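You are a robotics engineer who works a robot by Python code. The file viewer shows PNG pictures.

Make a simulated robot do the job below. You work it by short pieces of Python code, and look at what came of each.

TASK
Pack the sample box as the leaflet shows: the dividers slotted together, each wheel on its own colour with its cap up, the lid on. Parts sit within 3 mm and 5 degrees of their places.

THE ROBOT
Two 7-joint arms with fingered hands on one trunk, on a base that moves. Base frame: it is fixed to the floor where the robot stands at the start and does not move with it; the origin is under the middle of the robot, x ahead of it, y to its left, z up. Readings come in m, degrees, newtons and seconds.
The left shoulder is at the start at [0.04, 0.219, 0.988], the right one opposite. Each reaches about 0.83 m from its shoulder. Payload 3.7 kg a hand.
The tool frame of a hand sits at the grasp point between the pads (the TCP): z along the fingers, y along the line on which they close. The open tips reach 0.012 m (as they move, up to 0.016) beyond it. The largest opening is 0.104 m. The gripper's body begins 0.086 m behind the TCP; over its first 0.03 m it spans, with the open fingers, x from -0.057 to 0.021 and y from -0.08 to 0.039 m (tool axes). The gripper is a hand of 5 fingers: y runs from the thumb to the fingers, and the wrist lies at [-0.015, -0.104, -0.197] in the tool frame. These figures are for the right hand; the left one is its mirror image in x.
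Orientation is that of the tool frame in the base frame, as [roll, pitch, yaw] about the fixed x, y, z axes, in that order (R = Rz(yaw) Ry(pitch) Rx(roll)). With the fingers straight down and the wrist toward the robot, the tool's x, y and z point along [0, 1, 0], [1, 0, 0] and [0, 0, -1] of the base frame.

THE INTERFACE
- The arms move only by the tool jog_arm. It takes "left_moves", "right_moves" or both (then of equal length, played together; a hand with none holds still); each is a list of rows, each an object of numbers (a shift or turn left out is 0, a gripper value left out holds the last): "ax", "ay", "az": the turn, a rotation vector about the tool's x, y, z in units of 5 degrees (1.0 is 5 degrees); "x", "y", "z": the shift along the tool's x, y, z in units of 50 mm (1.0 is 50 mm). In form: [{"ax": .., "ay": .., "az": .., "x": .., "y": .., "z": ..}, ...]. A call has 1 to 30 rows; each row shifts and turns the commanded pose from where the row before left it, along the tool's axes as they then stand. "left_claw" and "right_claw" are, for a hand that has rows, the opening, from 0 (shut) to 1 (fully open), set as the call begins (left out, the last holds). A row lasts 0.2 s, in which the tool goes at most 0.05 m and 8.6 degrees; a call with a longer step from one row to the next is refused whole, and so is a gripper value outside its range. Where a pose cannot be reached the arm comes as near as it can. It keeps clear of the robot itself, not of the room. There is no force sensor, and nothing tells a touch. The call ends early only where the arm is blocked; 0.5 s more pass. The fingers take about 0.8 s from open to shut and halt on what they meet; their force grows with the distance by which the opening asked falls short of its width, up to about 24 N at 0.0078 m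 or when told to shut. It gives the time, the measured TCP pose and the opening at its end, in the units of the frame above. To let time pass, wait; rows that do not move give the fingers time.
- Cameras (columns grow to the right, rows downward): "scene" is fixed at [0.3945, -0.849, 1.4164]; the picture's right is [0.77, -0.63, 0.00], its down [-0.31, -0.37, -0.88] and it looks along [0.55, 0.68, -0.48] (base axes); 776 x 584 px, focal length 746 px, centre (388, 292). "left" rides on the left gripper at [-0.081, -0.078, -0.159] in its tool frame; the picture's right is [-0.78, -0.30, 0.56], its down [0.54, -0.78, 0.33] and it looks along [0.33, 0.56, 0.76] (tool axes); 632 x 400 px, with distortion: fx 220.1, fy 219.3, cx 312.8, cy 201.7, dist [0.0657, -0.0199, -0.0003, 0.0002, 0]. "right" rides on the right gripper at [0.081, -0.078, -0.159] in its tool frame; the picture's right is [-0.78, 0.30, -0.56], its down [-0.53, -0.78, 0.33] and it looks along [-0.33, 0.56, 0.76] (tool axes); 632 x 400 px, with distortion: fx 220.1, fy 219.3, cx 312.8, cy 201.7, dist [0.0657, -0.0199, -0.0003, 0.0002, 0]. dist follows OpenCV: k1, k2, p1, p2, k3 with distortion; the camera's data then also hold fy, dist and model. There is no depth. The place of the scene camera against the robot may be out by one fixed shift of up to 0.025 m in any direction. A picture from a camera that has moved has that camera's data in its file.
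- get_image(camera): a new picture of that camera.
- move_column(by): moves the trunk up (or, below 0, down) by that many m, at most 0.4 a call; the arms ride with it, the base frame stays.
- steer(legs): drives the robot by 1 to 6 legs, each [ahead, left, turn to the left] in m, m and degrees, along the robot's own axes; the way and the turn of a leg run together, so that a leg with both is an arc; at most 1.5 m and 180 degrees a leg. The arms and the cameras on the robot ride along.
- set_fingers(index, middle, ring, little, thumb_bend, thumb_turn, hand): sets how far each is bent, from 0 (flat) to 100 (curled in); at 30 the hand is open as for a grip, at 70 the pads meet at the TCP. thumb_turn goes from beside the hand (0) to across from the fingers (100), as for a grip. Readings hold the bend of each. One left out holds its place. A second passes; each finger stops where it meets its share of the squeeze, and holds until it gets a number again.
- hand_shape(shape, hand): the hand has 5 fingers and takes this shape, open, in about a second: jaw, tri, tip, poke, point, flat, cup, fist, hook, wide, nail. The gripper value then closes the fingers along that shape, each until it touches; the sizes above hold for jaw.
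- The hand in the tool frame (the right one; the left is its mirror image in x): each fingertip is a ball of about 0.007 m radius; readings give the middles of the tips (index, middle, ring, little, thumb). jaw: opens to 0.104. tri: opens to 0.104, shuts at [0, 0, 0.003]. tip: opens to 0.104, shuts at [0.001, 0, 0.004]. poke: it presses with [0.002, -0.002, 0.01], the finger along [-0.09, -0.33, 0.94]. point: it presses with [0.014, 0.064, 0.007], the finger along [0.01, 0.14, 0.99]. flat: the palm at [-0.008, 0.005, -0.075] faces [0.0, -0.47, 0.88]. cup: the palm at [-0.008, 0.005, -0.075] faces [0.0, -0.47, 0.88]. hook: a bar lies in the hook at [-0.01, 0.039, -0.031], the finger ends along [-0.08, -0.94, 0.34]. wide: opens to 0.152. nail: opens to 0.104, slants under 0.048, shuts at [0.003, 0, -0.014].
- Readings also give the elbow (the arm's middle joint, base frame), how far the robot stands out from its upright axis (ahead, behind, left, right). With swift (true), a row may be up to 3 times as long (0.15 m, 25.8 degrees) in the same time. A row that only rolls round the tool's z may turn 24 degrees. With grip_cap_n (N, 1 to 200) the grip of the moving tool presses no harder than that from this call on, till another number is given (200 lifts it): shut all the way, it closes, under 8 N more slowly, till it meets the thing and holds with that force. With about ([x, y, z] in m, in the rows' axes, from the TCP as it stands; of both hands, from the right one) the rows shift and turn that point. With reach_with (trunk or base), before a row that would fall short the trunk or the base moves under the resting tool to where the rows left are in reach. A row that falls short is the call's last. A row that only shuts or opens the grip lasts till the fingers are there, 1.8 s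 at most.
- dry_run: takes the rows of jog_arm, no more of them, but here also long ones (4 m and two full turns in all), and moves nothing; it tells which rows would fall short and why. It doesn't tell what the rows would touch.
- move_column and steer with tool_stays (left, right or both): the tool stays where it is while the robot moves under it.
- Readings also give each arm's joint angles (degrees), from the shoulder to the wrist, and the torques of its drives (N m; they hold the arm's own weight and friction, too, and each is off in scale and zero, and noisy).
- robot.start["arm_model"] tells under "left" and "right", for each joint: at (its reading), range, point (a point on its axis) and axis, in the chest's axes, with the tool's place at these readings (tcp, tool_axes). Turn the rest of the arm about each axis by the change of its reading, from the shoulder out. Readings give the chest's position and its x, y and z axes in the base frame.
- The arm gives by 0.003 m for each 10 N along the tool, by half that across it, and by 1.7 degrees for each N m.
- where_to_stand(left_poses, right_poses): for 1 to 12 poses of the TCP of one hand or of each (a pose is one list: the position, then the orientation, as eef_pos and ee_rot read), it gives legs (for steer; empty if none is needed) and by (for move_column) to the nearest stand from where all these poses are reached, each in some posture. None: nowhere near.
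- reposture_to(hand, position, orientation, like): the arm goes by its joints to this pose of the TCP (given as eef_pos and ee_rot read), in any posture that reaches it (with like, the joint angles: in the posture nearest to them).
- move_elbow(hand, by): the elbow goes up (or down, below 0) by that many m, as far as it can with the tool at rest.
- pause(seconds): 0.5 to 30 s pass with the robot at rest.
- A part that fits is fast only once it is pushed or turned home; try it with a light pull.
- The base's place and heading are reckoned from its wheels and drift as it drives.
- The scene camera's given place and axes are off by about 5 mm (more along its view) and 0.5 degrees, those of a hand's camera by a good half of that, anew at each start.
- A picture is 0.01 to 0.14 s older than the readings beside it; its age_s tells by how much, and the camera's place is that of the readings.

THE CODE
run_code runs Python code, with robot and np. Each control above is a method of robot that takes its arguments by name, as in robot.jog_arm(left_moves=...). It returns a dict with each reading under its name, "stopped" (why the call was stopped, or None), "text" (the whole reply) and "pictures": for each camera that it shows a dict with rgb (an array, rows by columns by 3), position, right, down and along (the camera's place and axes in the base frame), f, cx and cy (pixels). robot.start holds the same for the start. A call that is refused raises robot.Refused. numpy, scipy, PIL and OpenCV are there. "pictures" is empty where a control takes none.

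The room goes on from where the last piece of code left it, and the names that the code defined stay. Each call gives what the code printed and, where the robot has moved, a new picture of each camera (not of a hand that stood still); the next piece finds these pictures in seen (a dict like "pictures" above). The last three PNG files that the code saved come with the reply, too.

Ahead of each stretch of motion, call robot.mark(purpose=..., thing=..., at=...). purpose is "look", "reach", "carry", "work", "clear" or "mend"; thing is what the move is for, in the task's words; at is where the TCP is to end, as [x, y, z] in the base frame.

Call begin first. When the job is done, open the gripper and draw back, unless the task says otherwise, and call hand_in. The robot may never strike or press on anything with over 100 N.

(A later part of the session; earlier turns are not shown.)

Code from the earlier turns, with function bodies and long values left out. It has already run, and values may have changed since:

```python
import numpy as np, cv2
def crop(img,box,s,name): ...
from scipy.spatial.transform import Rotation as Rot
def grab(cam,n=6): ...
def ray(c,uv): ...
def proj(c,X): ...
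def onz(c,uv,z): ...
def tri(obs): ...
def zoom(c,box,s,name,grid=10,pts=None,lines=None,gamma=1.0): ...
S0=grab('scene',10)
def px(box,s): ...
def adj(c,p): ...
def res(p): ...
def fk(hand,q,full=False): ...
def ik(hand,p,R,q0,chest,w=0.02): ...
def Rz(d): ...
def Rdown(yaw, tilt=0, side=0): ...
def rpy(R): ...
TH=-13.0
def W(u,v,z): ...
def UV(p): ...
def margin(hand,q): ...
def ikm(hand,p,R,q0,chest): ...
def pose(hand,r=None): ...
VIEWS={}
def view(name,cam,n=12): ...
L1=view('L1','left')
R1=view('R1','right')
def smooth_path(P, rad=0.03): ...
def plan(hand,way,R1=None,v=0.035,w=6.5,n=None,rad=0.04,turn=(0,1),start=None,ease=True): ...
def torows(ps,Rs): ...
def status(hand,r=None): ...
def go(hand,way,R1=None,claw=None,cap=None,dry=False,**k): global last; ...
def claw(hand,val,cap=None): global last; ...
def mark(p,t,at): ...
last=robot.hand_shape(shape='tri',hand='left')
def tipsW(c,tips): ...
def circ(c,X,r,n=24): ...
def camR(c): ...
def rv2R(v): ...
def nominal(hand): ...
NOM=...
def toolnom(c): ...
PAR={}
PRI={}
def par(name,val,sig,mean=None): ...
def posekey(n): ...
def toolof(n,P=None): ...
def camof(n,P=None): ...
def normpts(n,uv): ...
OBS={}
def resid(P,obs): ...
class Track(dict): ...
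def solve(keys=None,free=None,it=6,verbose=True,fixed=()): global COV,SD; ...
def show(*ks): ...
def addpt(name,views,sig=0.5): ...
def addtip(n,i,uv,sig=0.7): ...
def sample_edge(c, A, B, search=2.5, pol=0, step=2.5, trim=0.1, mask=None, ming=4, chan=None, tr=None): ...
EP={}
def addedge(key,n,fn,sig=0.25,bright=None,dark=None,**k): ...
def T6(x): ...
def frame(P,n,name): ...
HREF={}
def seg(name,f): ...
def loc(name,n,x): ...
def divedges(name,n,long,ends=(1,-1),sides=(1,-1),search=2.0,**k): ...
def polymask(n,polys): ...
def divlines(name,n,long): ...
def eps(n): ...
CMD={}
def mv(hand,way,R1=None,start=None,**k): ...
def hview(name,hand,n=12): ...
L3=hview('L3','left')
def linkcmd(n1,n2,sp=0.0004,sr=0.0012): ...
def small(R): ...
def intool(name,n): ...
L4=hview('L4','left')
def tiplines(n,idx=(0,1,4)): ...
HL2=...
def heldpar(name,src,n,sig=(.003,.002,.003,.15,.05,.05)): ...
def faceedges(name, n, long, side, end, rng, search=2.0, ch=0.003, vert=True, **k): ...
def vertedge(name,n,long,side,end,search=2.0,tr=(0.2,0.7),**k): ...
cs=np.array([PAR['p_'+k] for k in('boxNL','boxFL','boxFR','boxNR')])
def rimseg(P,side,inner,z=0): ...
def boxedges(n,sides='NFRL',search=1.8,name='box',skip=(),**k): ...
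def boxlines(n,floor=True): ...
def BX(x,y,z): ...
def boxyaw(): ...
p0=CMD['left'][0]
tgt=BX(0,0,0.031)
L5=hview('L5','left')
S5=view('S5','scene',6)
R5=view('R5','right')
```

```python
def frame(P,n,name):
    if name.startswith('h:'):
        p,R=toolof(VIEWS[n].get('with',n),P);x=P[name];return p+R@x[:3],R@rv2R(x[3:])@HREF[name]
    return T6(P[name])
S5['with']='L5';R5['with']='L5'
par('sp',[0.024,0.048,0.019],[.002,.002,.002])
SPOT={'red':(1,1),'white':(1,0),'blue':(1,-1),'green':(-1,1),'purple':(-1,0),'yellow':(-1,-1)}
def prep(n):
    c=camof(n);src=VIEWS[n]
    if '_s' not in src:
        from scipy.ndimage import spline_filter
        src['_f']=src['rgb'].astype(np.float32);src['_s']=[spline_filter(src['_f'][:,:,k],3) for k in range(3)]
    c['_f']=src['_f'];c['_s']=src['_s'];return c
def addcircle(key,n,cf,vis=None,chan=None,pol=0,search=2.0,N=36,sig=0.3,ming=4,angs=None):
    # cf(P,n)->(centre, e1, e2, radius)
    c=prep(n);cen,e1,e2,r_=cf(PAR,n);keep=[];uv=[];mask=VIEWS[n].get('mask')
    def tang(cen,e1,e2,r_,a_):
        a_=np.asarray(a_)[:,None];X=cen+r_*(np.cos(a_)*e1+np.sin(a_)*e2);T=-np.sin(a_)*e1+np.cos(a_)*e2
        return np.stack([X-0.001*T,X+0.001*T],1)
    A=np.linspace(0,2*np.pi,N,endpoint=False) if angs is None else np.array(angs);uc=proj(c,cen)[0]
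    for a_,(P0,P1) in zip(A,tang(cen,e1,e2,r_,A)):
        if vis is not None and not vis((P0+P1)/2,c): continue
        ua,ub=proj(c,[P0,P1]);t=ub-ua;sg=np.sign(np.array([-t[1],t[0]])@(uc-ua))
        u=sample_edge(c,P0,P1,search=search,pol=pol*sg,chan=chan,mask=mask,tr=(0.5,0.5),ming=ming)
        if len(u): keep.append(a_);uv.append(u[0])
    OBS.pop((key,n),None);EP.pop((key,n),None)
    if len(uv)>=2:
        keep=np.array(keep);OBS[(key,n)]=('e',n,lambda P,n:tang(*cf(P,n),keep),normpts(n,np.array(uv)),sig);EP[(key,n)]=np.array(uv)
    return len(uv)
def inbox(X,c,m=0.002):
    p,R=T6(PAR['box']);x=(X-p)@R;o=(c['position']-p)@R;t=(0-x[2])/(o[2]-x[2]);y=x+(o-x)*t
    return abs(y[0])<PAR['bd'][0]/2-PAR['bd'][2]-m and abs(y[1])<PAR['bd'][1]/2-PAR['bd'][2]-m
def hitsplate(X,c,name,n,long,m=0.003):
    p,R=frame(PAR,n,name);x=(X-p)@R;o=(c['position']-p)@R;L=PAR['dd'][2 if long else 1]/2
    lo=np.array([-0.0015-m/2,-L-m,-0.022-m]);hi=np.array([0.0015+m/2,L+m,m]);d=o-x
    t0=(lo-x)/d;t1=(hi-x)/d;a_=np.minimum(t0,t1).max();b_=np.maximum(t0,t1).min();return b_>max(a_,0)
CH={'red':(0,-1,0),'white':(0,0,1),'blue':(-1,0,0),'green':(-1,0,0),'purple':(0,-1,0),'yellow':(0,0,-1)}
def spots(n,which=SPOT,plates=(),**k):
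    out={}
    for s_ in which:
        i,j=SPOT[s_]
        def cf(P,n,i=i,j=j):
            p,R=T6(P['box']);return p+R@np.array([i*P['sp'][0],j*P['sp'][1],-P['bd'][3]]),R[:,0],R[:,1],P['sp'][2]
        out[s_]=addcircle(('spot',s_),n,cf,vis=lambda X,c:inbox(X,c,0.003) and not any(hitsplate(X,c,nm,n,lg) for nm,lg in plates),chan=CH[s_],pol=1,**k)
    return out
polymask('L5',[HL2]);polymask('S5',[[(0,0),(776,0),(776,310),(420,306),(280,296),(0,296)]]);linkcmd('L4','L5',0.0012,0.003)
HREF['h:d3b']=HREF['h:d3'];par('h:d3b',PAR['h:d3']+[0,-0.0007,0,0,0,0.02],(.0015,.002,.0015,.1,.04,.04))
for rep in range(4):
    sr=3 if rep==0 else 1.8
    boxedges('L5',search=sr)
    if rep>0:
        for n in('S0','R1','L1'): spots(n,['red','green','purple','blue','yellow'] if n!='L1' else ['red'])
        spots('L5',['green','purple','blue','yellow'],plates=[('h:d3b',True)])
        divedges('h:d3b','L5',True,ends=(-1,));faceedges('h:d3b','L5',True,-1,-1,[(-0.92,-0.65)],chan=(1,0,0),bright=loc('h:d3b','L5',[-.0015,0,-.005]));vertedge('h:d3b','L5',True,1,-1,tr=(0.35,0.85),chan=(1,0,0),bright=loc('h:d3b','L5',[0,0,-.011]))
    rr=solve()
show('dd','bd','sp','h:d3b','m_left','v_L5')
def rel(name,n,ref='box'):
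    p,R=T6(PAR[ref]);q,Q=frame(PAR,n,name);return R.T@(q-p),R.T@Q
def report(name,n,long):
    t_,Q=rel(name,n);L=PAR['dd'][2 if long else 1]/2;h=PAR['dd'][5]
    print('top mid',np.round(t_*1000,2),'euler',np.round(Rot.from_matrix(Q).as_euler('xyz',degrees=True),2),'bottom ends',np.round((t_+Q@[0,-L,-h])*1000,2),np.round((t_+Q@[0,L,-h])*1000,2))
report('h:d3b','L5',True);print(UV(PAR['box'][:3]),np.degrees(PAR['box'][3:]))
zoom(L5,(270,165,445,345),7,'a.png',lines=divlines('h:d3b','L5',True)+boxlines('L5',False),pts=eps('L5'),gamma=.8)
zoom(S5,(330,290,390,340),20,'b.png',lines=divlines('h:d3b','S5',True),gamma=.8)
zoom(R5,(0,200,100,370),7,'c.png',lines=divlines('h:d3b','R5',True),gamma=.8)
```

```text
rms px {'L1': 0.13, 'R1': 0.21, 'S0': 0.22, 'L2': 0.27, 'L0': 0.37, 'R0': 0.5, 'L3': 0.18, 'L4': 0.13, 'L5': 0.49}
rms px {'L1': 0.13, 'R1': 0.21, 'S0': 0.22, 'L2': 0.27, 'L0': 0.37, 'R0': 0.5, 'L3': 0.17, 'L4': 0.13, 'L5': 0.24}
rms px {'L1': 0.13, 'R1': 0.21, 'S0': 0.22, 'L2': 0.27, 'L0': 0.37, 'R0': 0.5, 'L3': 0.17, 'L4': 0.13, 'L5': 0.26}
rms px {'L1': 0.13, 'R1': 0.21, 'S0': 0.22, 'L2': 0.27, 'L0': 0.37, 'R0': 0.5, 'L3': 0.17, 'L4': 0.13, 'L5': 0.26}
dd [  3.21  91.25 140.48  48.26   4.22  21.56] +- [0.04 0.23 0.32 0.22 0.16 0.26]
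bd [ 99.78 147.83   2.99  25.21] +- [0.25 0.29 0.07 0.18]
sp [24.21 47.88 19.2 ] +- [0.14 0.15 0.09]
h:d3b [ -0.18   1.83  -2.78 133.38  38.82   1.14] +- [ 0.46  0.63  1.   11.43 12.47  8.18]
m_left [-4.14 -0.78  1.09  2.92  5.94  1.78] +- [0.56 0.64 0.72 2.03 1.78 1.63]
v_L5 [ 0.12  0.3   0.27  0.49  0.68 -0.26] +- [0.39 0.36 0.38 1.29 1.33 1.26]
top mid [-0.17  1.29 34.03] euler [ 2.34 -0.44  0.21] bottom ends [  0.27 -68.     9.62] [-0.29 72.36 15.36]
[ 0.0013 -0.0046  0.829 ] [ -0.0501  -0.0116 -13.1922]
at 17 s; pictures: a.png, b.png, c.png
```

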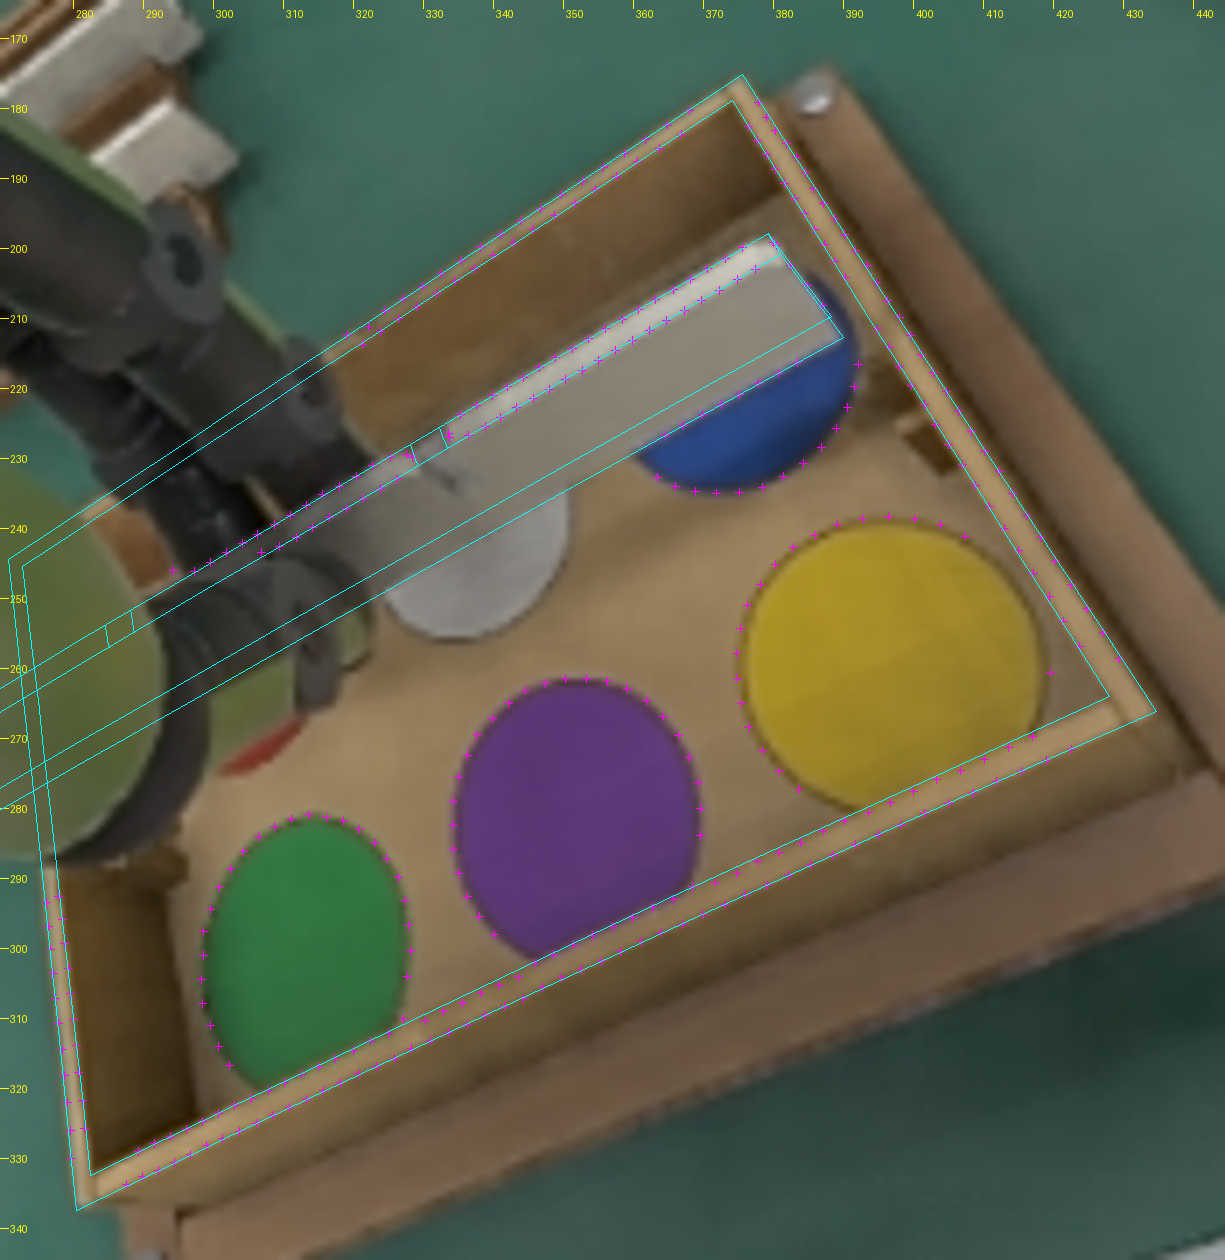

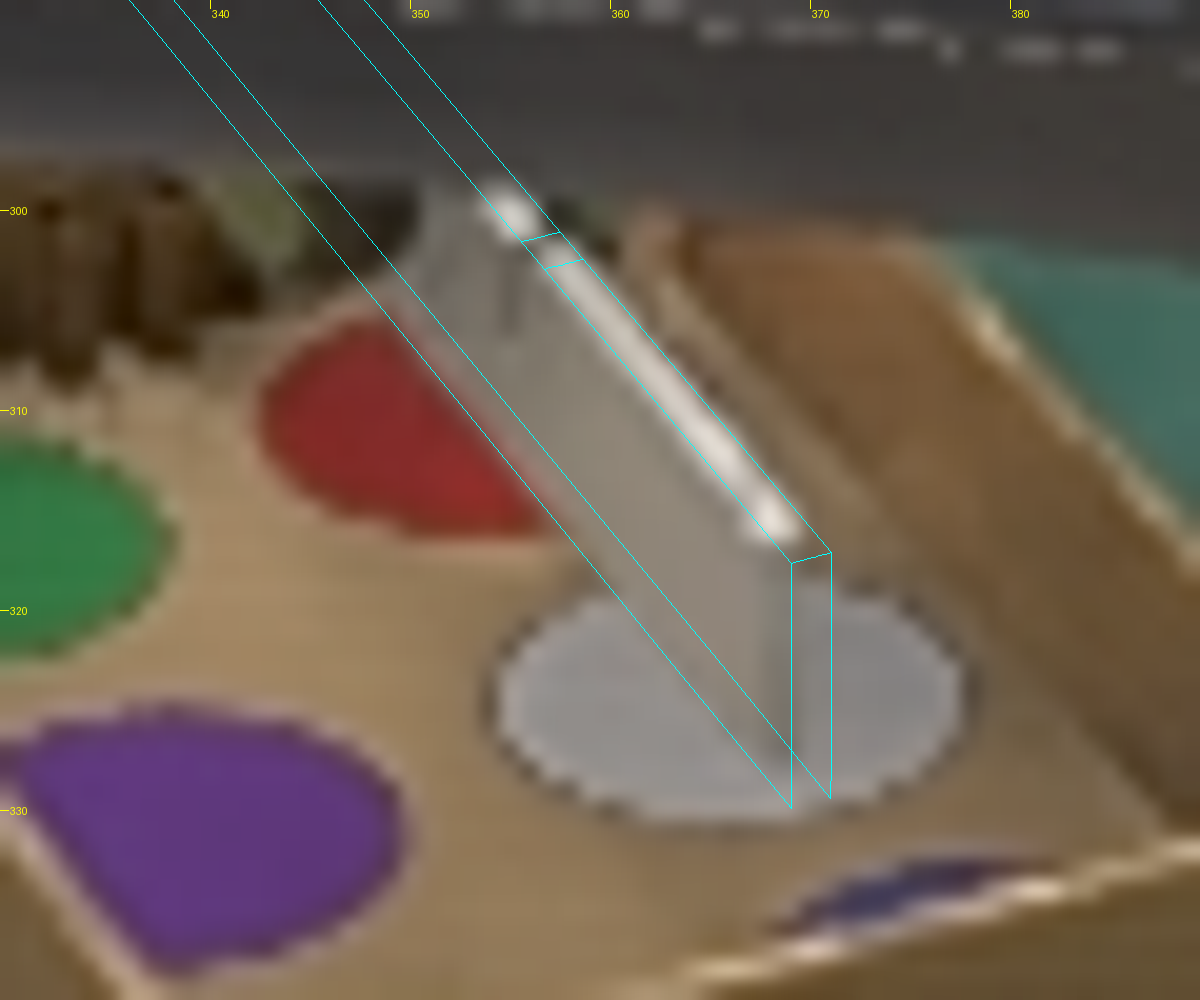

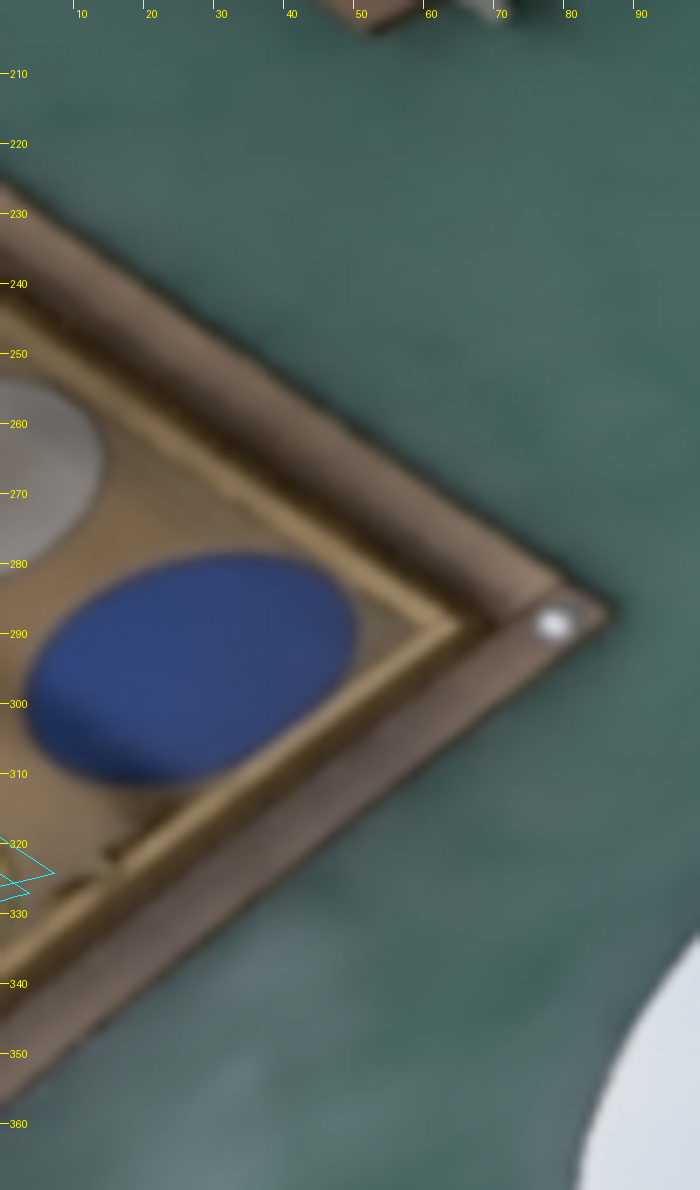

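```python
polymask('S5',[[(0,0),(776,0),(776,310),(420,306),(280,296),(0,296)]])
def longfit_scene(name,n,bot=[(-0.75,-0.42)],search=1.6,secs=(0,)):
    for i in secs:
        sc_=[(lambda P:(-P['dd'][2]/2+0.004,-P['dd'][3]/2-0.004)),(lambda P:(-P['dd'][3]/2+0.004,P['dd'][3]/2-0.004)),(lambda P:(P['dd'][3]/2+0.004,P['dd'][2]/2-0.004))][i]
        for s_ in(-1,1):
            addedge((name,'side',i,s_),n,seg(name,lambda P,s_=s_,sc_=sc_:[[s_*P['dd'][0]/2,y,0] for y in sc_(P)]),bright=loc(name,n,[0,np.mean(sc_(PAR)),0]),search=search,trim=0.03,chan=(0,0,1),step=1.5,sig=0.2)
    faceedges(name,n,True,-1,-1,bot,search=search,chan=(0,0.5,0.5),bright=loc(name,n,[-.0015,0,-.005]),step=1.5)
PAR['h:d3b'][4]=0.01;PAR['h:d3b'][5]=-0.02
for rep in range(3):
    longfit_scene('h:d3b','S5')
    if rep>0:
        divedges('h:d3b','L5',True,ends=(-1,));faceedges('h:d3b','L5',True,-1,-1,[(-0.95,-0.62)],chan=(1,0,0),bright=loc('h:d3b','L5',[-.0015,0,-.005]));vertedge('h:d3b','L5',True,1,-1,tr=(0.35,0.85),chan=(1,0,0),bright=loc('h:d3b','L5',[0,0,-.011]))
    rr=solve(verbose=False)
    report('h:d3b','L5',True)
show('h:d3','h:d3b')
print({k:np.round(v,2) for k,v in rr.items() if k[1]=='S5'})
zoom(S5,(330,290,390,340),20,'b.png',lines=divlines('h:d3b','S5',True),pts=eps('S5'),gamma=.8)
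zoom(L5,(280,185,400,275),11,'a.png',lines=divlines('h:d3b','L5',True),pts=eps('L5'),gamma=.8)
```

```text
top mid [-0.41  1.26 34.44] euler [ 2.22 -0.97  0.01] bottom ends [  0.01 -68.09  10.18] [-0.1  72.29 15.63]
top mid [-0.36  1.25 34.4 ] euler [ 2.26 -0.99 -0.  ] bottom ends [  0.05 -68.09  10.1 ] [-0.04 72.29 15.63]
top mid [-0.37  1.25 34.41] euler [ 2.26 -0.99  0.01] bottom ends [  0.05 -68.09  10.1 ] [-0.06 72.29 15.65]
h:d3 [ -0.14   2.06  -2.15 138.95  18.67 -16.49] +- [ 0.48  0.69  1.11 11.49 15.71 10.25]
h:d3b [ -0.17   1.74  -3.05 123.82  37.19   4.41] +- [ 0.46  0.62  0.98 10.35 12.47  7.93]
{(('h:d3b', 'side', 0, -1), 'S5'): array([-0.16, -0.12, -0.1 , -0.04, -0.01, -0.01, -0.09, -0.06, -0.01, -0.01]), (('h:d3b', 'side', 0, 1), 'S5'): array([-0.14, -0.05, -0.  ,  0.01, -0.02,  0.  , -0.06, -0.06,  0.03,  0.08]), (('h:d3b', 'bot', 0, -1), 'S5'): array([0.29, 0.17, 0.26])}
at 17 s; pictures: b.png, a.png
```

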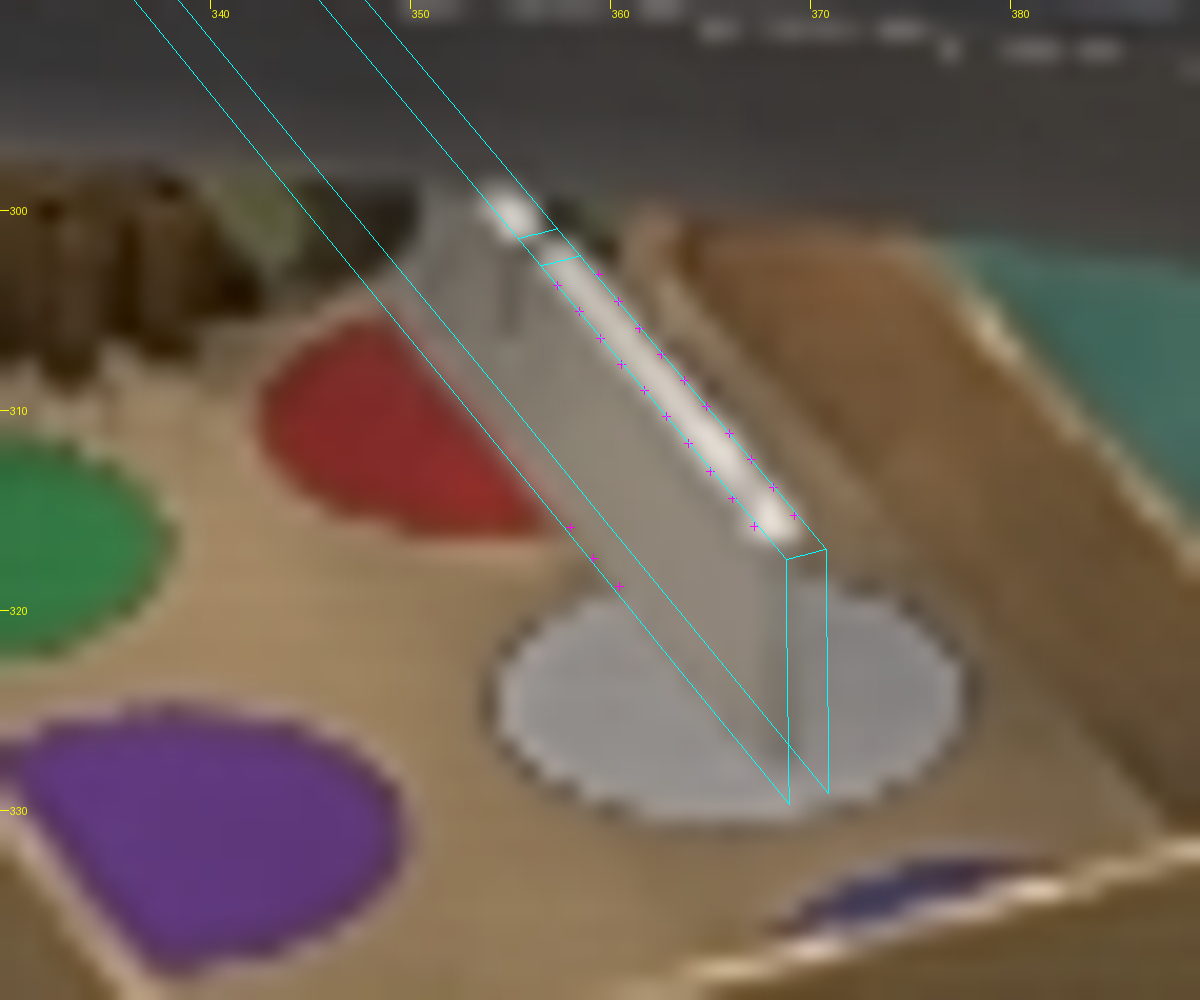

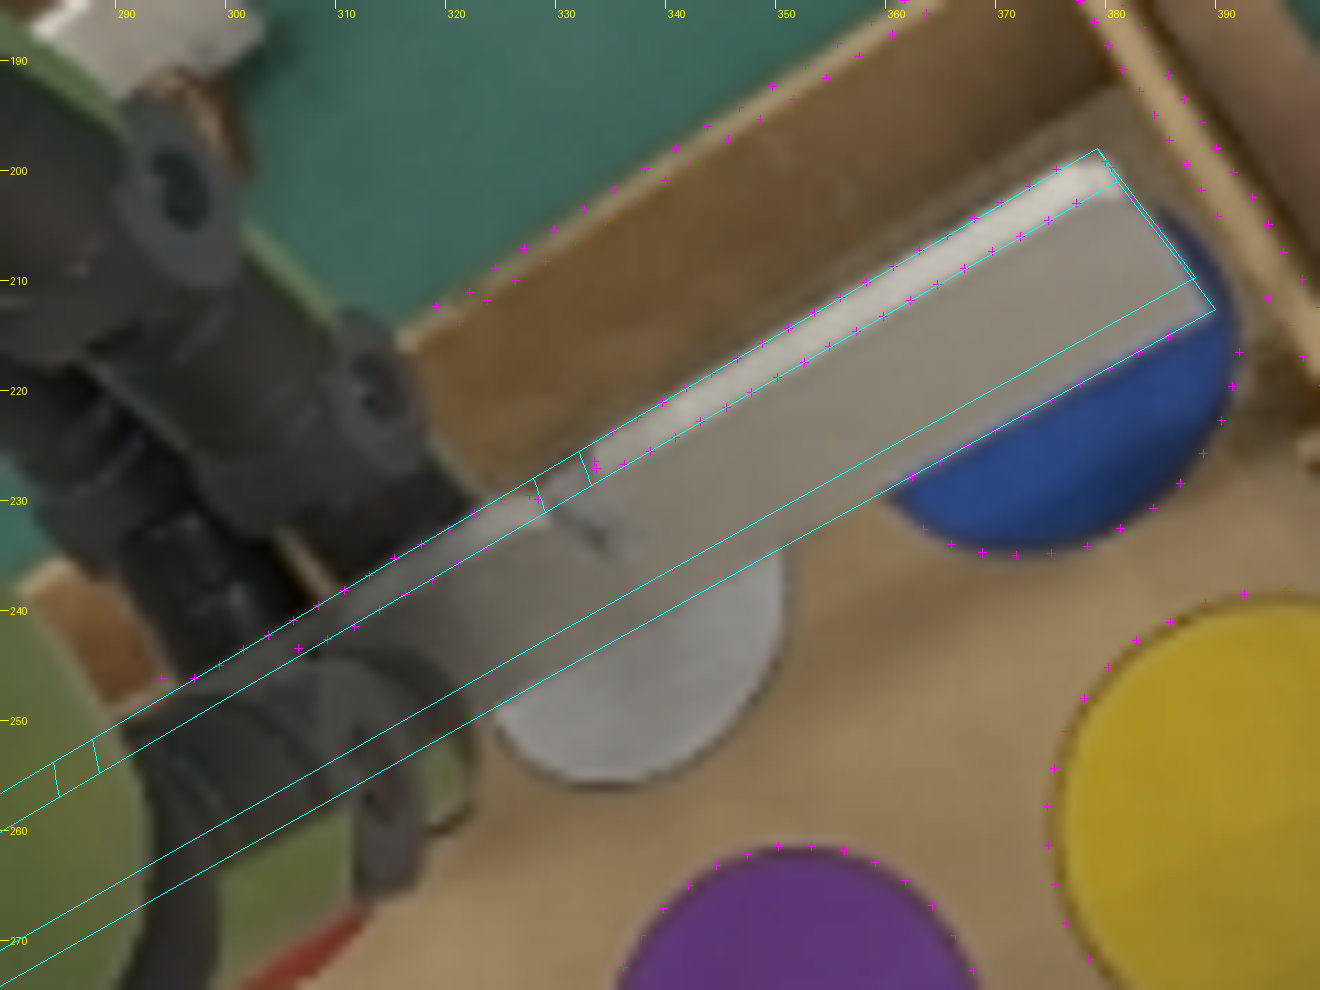

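```python
def chest():
    return np.array(last['chest position']),np.array(last['chest axes']).T
print(np.array(last['chest axes']),last['right_elbow'],last['right_joint angles'])
def camat(hand,p,R):
    t,Rm=NOM[hand];m=PAR['m_'+hand];Rc=R@Rm@rv2R(m[3:]);q={k:L1[k] for k in('f','cx','cy','fy','dist')}
    q.update(position=p+R@(t+m[:3]),right=Rc[:,0],down=Rc[:,1],along=Rc[:,2]);return q
corn=[BX(x,y,0) for x in(-.05,.05) for y in(-.074,.074)]
qr=np.array(last['right_joint angles']);Sx=camof('S0')
print('box in scene',proj(Sx,corn).round().tolist())
for cu,cv,cz in[(0.01,-0.20,1.04),(0.02,-0.22,1.08)]:
  for yaw,side in[(0,25),(0,35),(15,20),(15,30),(25,15),(25,25),(40,10)]:
    R=Rdown(TH+yaw,0,side);p=W(cu,cv,cz)-R@NOM['right'][0];c_=camat('right',p,R)
    q,e=ik('right',p,R,qr,chest());ps=fk('right',q,True)[2]@chest()[1].T+chest()[0]
    print((cu,cv,cz),yaw,side,'tcp',UV(p).round(3),'px',proj(c_,corn).round().tolist(),'q',q.round(),round(e,1),'elbow',UV(ps[3]).round(2),'scene sh/el/wr',proj(Sx,ps[[1,3,5]]).round().tolist())
```

```text
[[ 1.      0.0064 -0.0019]
 [-0.0064  1.      0.0014]
 [ 0.0019 -0.0014  1.    ]] [0.8376, -0.4743, 1.1448] [86.1, 55.7, -57.0, 104.2, -111.6, 92.8, -138.6]
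box in scene [[340.0, 345.0], [304.0, 299.0], [402.0, 329.0], [362.0, 286.0]]
(0.01, -0.2, 1.04) 0 25 tcp [ 0.088 -0.206  0.861] px [[34.0, 386.0], [-91.0, 282.0], [151.0, 242.0], [-12.0, 183.0]] q [  48.   78.  -69.  127. -141.   46.  -93.] 0.0 elbow [-0.16 -0.55  1.1 ] scene sh/el/wr [[154.0, 221.0], [438.0, 398.0], [443.0, 283.0]]
(0.01, -0.2, 1.04) 0 35 tcp [ 0.088 -0.175  0.863] px [[109.0, 404.0], [-40.0, 327.0], [199.0, 263.0], [68.0, 222.0]] q [  40.   75.  -63.  125. -144.   37.  -87.] 0.0 elbow [-0.16 -0.55  1.08] scene sh/el/wr [[154.0, 221.0], [434.0, 415.0], [441.0, 296.0]]
(0.01, -0.2, 1.04) 15 20 tcp [ 0.091 -0.2    0.863] px [[26.0, 310.0], [-93.0, 181.0], [167.0, 207.0], [45.0, 117.0]] q [  53.   76.  -70.  122. -125.   43. -120.] 0.0 elbow [-0.15 -0.54  1.09] scene sh/el/wr [[154.0, 221.0], [447.0, 391.0], [467.0, 272.0]]
(0.01, -0.2, 1.04) 15 30 tcp [ 0.083 -0.17   0.862] px [[101.0, 332.0], [-7.0, 228.0], [210.0, 230.0], [109.0, 162.0]] q [  49.   75.  -69.  120. -122.   34. -118.] 0.0 elbow [-0.15 -0.54  1.09] scene sh/el/wr [[154.0, 221.0], [445.0, 400.0], [465.0, 286.0]]
(0.01, -0.2, 1.04) 25 15 tcp [ 0.097 -0.2    0.865] px [[16.0, 259.0], [-73.0, 112.0], [173.0, 186.0], [76.0, 78.0]] q [  55.   74.  -70.  119. -117.   45. -137.] 0.0 elbow [-0.14 -0.54  1.09] scene sh/el/wr [[154.0, 221.0], [454.0, 385.0], [480.0, 260.0]]
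(0.01, -0.2, 1.04) 25 25 tcp [ 0.083 -0.172  0.861] px [[92.0, 287.0], [11.0, 167.0], [214.0, 210.0], [131.0, 126.0]] q [  52.   73.  -69.  117. -110.   38. -138.] 0.0 elbow [-0.14 -0.54  1.08] scene sh/el/wr [[154.0, 221.0], [452.0, 393.0], [479.0, 275.0]]
(0.01, -0.2, 1.04) 40 10 tcp [ 0.103 -0.189  0.869] px [[33.0, 200.0], [-4.0, 47.0], [194.0, 170.0], [141.0, 54.0]] q [  57.   69.  -67.  114. -106.   48. -160.] 0.0 elbow [-0.13 -0.52  1.08] scene sh/el/wr [[154.0, 221.0], [464.0, 380.0], [495.0, 245.0]]
(0.02, -0.22, 1.08) 0 25 tcp [ 0.098 -0.226  0.901] px [[41.0, 386.0], [-91.0, 302.0], [142.0, 259.0], [-2.0, 208.0]] q [  58.   82.  -72.  127. -129.   45. -100.] 0.0 elbow [-0.18 -0.56  1.12] scene sh/el/wr [[154.0, 221.0], [430.0, 381.0], [462.0, 255.0]]
(0.02, -0.22, 1.08) 0 35 tcp [ 0.098 -0.195  0.903] px [[114.0, 403.0], [-17.0, 338.0], [192.0, 280.0], [77.0, 243.0]] q [  52.   81.  -69.  126. -132.   36.  -94.] 0.0 elbow [-0.17 -0.56  1.11] scene sh/el/wr [[154.0, 221.0], [432.0, 389.0], [460.0, 269.0]]
(0.02, -0.22, 1.08) 15 20 tcp [ 0.101 -0.22   0.903] px [[32.0, 312.0], [-78.0, 201.0], [154.0, 221.0], [47.0, 141.0]] q [  60.   80.  -70.  121. -114.   45. -127.] 0.0 elbow [-0.16 -0.55  1.12] scene sh/el/wr [[154.0, 221.0], [441.0, 378.0], [487.0, 244.0]]
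(0.02, -0.22, 1.08) 15 30 tcp [ 0.093 -0.19   0.902] px [[105.0, 333.0], [11.0, 243.0], [200.0, 243.0], [112.0, 182.0]] q [  57.   79.  -70.  120. -110.   36. -126.] 0.0 elbow [-0.16 -0.55  1.11] scene sh/el/wr [[154.0, 221.0], [441.0, 383.0], [485.0, 259.0]]
(0.02, -0.22, 1.08) 25 15 tcp [ 0.107 -0.22   0.905] px [[21.0, 262.0], [-61.0, 134.0], [158.0, 197.0], [73.0, 101.0]] q [  61.   77.  -68.  118. -107.   48. -144.] 0.0 elbow [-0.15 -0.55  1.11] scene sh/el/wr [[154.0, 221.0], [450.0, 375.0], [501.0, 232.0]]
(0.02, -0.22, 1.08) 25 25 tcp [ 0.093 -0.192  0.901] px [[96.0, 288.0], [25.0, 186.0], [202.0, 221.0], [130.0, 145.0]] q [  57.   76.  -68.  117.  -99.   41. -144.] 0.0 elbow [-0.15 -0.54  1.1 ] scene sh/el/wr [[154.0, 221.0], [449.0, 381.0], [500.0, 248.0]]
(0.02, -0.22, 1.08) 40 10 tcp [ 0.113 -0.209  0.909] px [[37.0, 204.0], [4.0, 71.0], [178.0, 176.0], [132.0, 73.0]] q [  60.   72.  -64.  113.  -98.   53. -165.] 0.0 elbow [-0.13 -0.53  1.1 ] scene sh/el/wr [[154.0, 221.0], [463.0, 371.0], [516.0, 217.0]]
at 17 s; pictures: none, as the robot has not moved
```

```python
CMD['right']=toolof('R1')
Ro=Rdown(TH+25,0,25);po=W(0.015,-0.215,1.085)-Ro@NOM['right'][0];print(UV(po))
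print('pin',UV(tri([(camof('S0'),(439.3,354.6)),(camof('R0'),(303.6,101.7)),(camof('L5'),(531,45))])[0]))
mv('right',[po],Ro,dry=True)
mark('look','long divider in the box guides',po)
last=robot.hand_shape(shape='tip',hand='right');print(last['right_fingertips'],last['right_bend'])
mv('right',[po],Ro,claw=0.40)
print(last['right_fingertips'],last['right_bend'],last['left_fingertips'])
R6=hview('R6','right');L6=hview('L6','left');R6['with']='L6'
zoom(R6,(10,130,230,310),6,'a.png',lines=divlines('h:d3b','R6',True)+boxlines('R6',False),gamma=.8)
```

```text
[ 0.0884 -0.1872  0.9064]
pin [ 0.0417 -0.2049  0.8626]
9 every row is in reach
right fingertips at the last pose, as now bent (base frame): [[1.096, -0.212, 0.908], [1.101, -0.226, 0.9], [1.104, -0.243, 0.896], [1.107, -0.265, 0.907], [0.983, -0.242, 0.906]]
[[0.0004, 0.0581, 0.0017], [-0.0085, -0.0029, -0.0451], [-0.0249, -0.007, -0.0501], [-0.0375, -0.0087, -0.0565], [0.0004, -0.059, 0.0025]] [31.0, 92.0, 92.0, 93.0, 30.0, 97.0]
right stopped: None t 21.3 pos [ 1.0421 -0.2297  0.907 ] uv [ 0.0882 -0.1861  0.907 ] rot [180.0, -25.1, 101.7] gap 0.0401 q [50.5, 75.7, -58.6, 118.8, -101.6, 44.4, -142.1]
  rows 9 err mm [0.  1.1 0.6] rot err [ 0.1   0.02 -0.3 ]
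[[0.0002, 0.0281, 0.0035], [-0.0095, -0.0047, -0.0466], [-0.0241, -0.0073, -0.0544], [-0.0372, -0.0082, -0.0622], [0.0001, -0.0273, 0.003]] [53.0, 93.0, 95.0, 96.0, 55.0, 100.0] [[-0.0082, 0.0063, 0.0042], [0.0086, 0.0078, 0.0031], [0.0245, -0.0039, -0.0658], [0.0368, -0.007, -0.0709], [-0.0001, -0.0073, 0.002]]
view R6 read - cmd mm [-0.4   1.23  1.3 ] deg [ 0.09  0.04 -0.24]
view L6 read - cmd mm [-1.47  0.96 -0.78] deg [0.03 0.01 0.1 ]
at 21 s; pictures: scene, right, a.png
```

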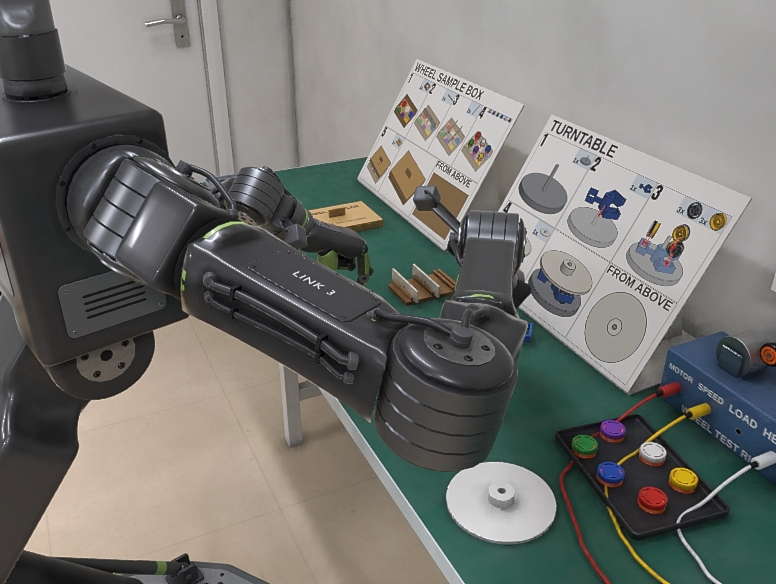

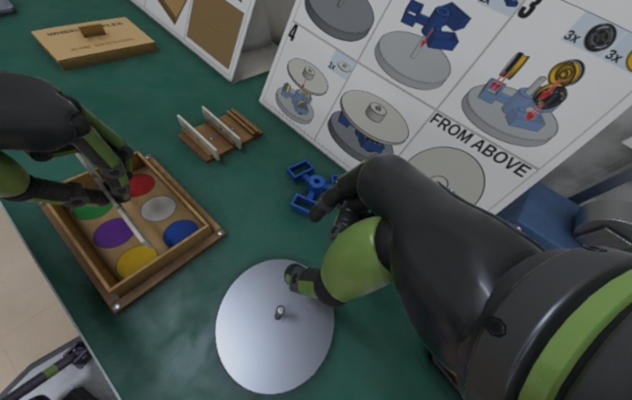

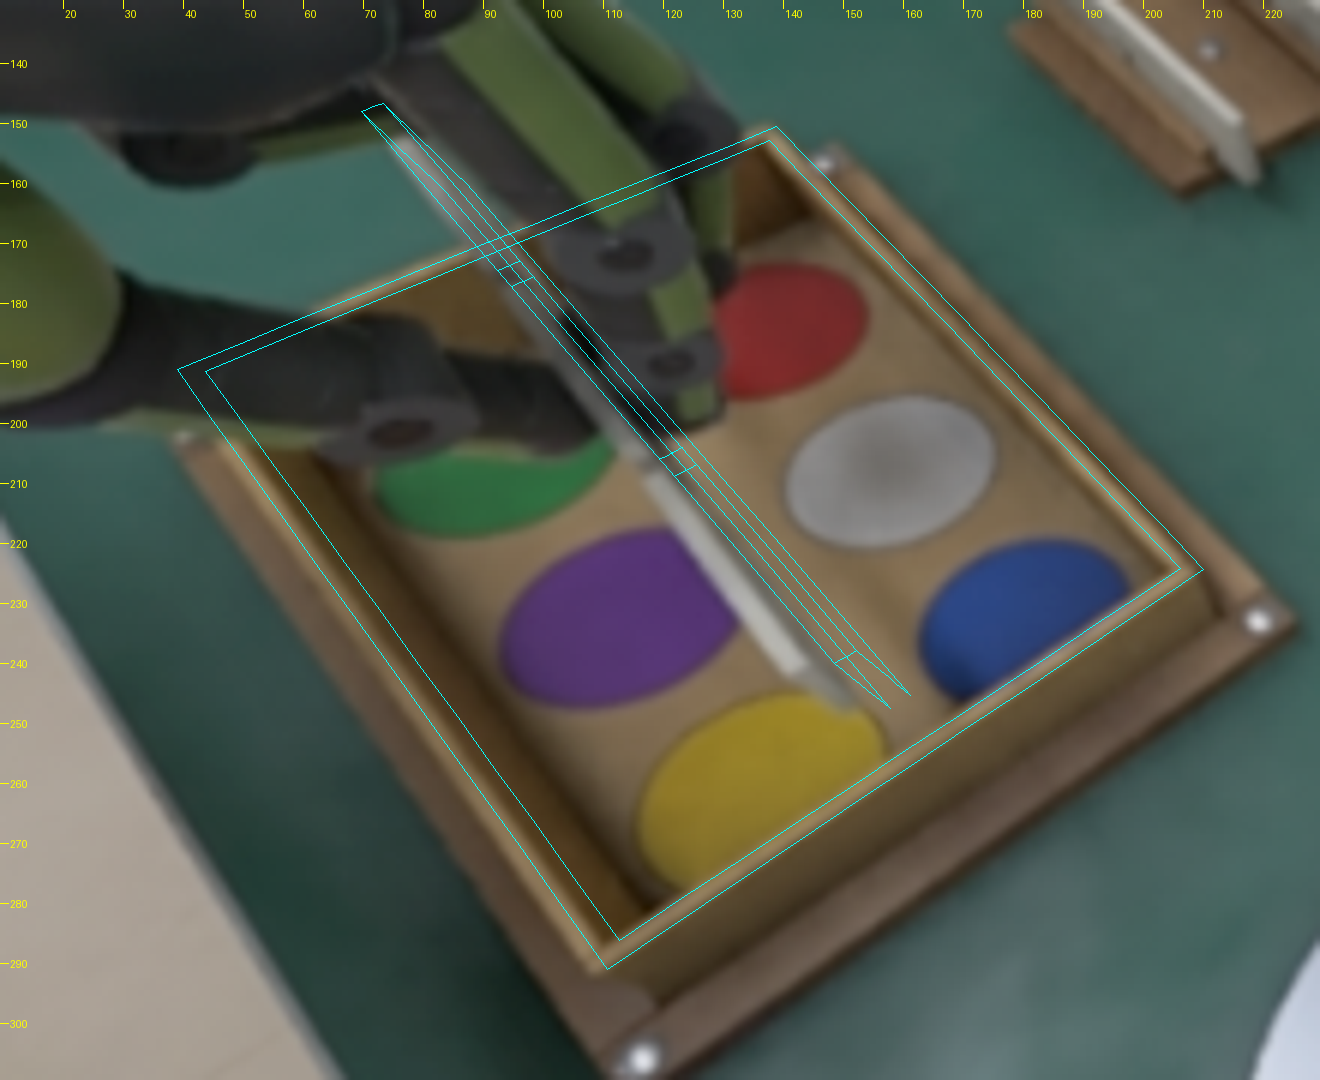

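```python
polymask('R6',[[(0,60),(60,75),(125,135),(136,150),(133,178),(132,200),(124,204),(115,198),(92,170),(80,150),(72,150),(45,163),(20,150),(30,172),(80,178),(105,190),(112,202),(100,208),(65,210),(0,205)]])
polymask('L6',[HL2]);linkcmd('L5','L6',0.0002,0.0004)
for rep in range(3):
    sr=3 if rep==0 else 1.8
    boxedges('R6',sides='NFR',search=sr);boxedges('L6')
    if rep>0: spots('R6',['red','green','purple','blue','yellow'],plates=[('h:d3b',True)]);spots('L6',['green','purple','blue','yellow'],plates=[('h:d3b',True)])
    rr=solve(verbose=rep==2)
# start the held pose from hand-picked points
e=px((10,130),6)
def heldpt(key,name,n,f,uv,sig=0.6): OBS[(key,n)]=('p',n,seg(name,f),np.array(uv,float),sig)
for k in [k for k in OBS if k[1]=='S5']: OBS.pop(k)
heldpt('tmp1','h:d3b','R6',lambda P:[[0,-0.069,0]],e(797,667),0.3);heldpt('tmp2','h:d3b','R6',lambda P:[[0,0.069,0]],e(398,143),0.5)
PRI['h:d3b']=(PRI['h:d3b'][0],np.array([.003,.003,.003,.15,.08,.08]))
rr=solve(free=['h:d3b'],it=10);report('h:d3b','L6',True)
OBS.pop(('tmp1','R6'));OBS.pop(('tmp2','R6'))
def longfit(name,nl,nr,search=1.6):
    divedges(name,nl,True,ends=(-1,),search=search);faceedges(name,nl,True,-1,-1,[(-0.95,-0.62)],chan=(1,0,0),bright=loc(name,nl,[-.0015,0,-.005]));vertedge(name,nl,True,1,-1,tr=(0.35,0.85),chan=(1,0,0),bright=loc(name,nl,[0,0,-.011]))
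    divedges(name,nr,True,search=search,chan=(0,.3,.7))
for rep in range(3):
    longfit('h:d3b','L6','R6');rr=solve(verbose=rep==2);report('h:d3b','L6',True)
show('dd','bd','sp','h:d3b','m_left','m_right')
zoom(R6,(55,135,185,270),9,'a.png',lines=divlines('h:d3b','R6',True)+boxlines('R6',False),pts=eps('R6'),gamma=.8)
zoom(L6,(280,185,400,275),11,'b.png',lines=divlines('h:d3b','L6',True),pts=eps('L6'),gamma=.8)
zoom(R6,(55,135,185,270),9,'c.png',gamma=.7)
```

```text
rms px {'L1': 0.13, 'R1': 0.21, 'S0': 0.23, 'L2': 0.27, 'L0': 0.38, 'R0': 0.51, 'L3': 0.17, 'L4': 0.13, 'L5': 0.23, 'S5': 0.11, 'R6': 0.2, 'L6': 0.2}
rms px {'L1': 0.13, 'R1': 0.21, 'S0': 0.23, 'L2': 0.27, 'L0': 0.38, 'R0': 0.51, 'L3': 0.17, 'L4': 0.13, 'L5': 0.26, 'R6': 0.34, 'L6': 0.2}
top mid [-0.11  1.86 34.22] euler [-0.97 -1.31 -2.07] bottom ends [ -2.19 -68.71  13.83] [ 2.95 71.68 11.45]
top mid [-1.15  1.38 35.39] euler [ 0.29 -1.88 -2.07] bottom ends [ -2.96 -68.53  13.61] [ 2.08 71.45 14.32]
top mid [-1.27  1.25 35.57] euler [ 0.54 -0.92 -2.  ] bottom ends [ -3.35 -68.53  13.47] [ 1.52 71.4  14.78]
rms px {'L1': 0.14, 'R1': 0.22, 'S0': 0.23, 'L2': 0.27, 'L0': 0.38, 'R0': 0.52, 'L3': 0.16, 'L4': 0.13, 'L5': 0.42, 'R6': 0.24, 'L6': 0.25}
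top mid [-1.28  1.24 35.6 ] euler [ 0.56 -0.88 -2.  ] bottom ends [ -3.37 -68.53  13.46] [ 1.49 71.4  14.83]
dd [  3.19  91.21 140.02  48.22   4.29  21.46] +- [0.04 0.22 0.29 0.2  0.14 0.26]
bd [100.04 147.96   2.91  25.1 ] +- [0.19 0.26 0.05 0.14]
sp [24.25 47.98 19.22] +- [0.09 0.12 0.06]
h:d3b [ -0.58   0.79  -4.26 126.33   4.99  39.08] +- [ 0.47  0.55  0.76 10.15  3.69  2.19]
m_left [-4.37 -1.31  1.28  3.87  4.37  2.88] +- [0.54 0.61 0.7  1.81 1.65 1.39]
m_right [-4.29  0.75  4.17 -0.14  0.28  1.73] +- [0.85 0.9  0.8  1.82 2.41 1.67]
at 21 s; pictures: a.png, b.png, c.png
```

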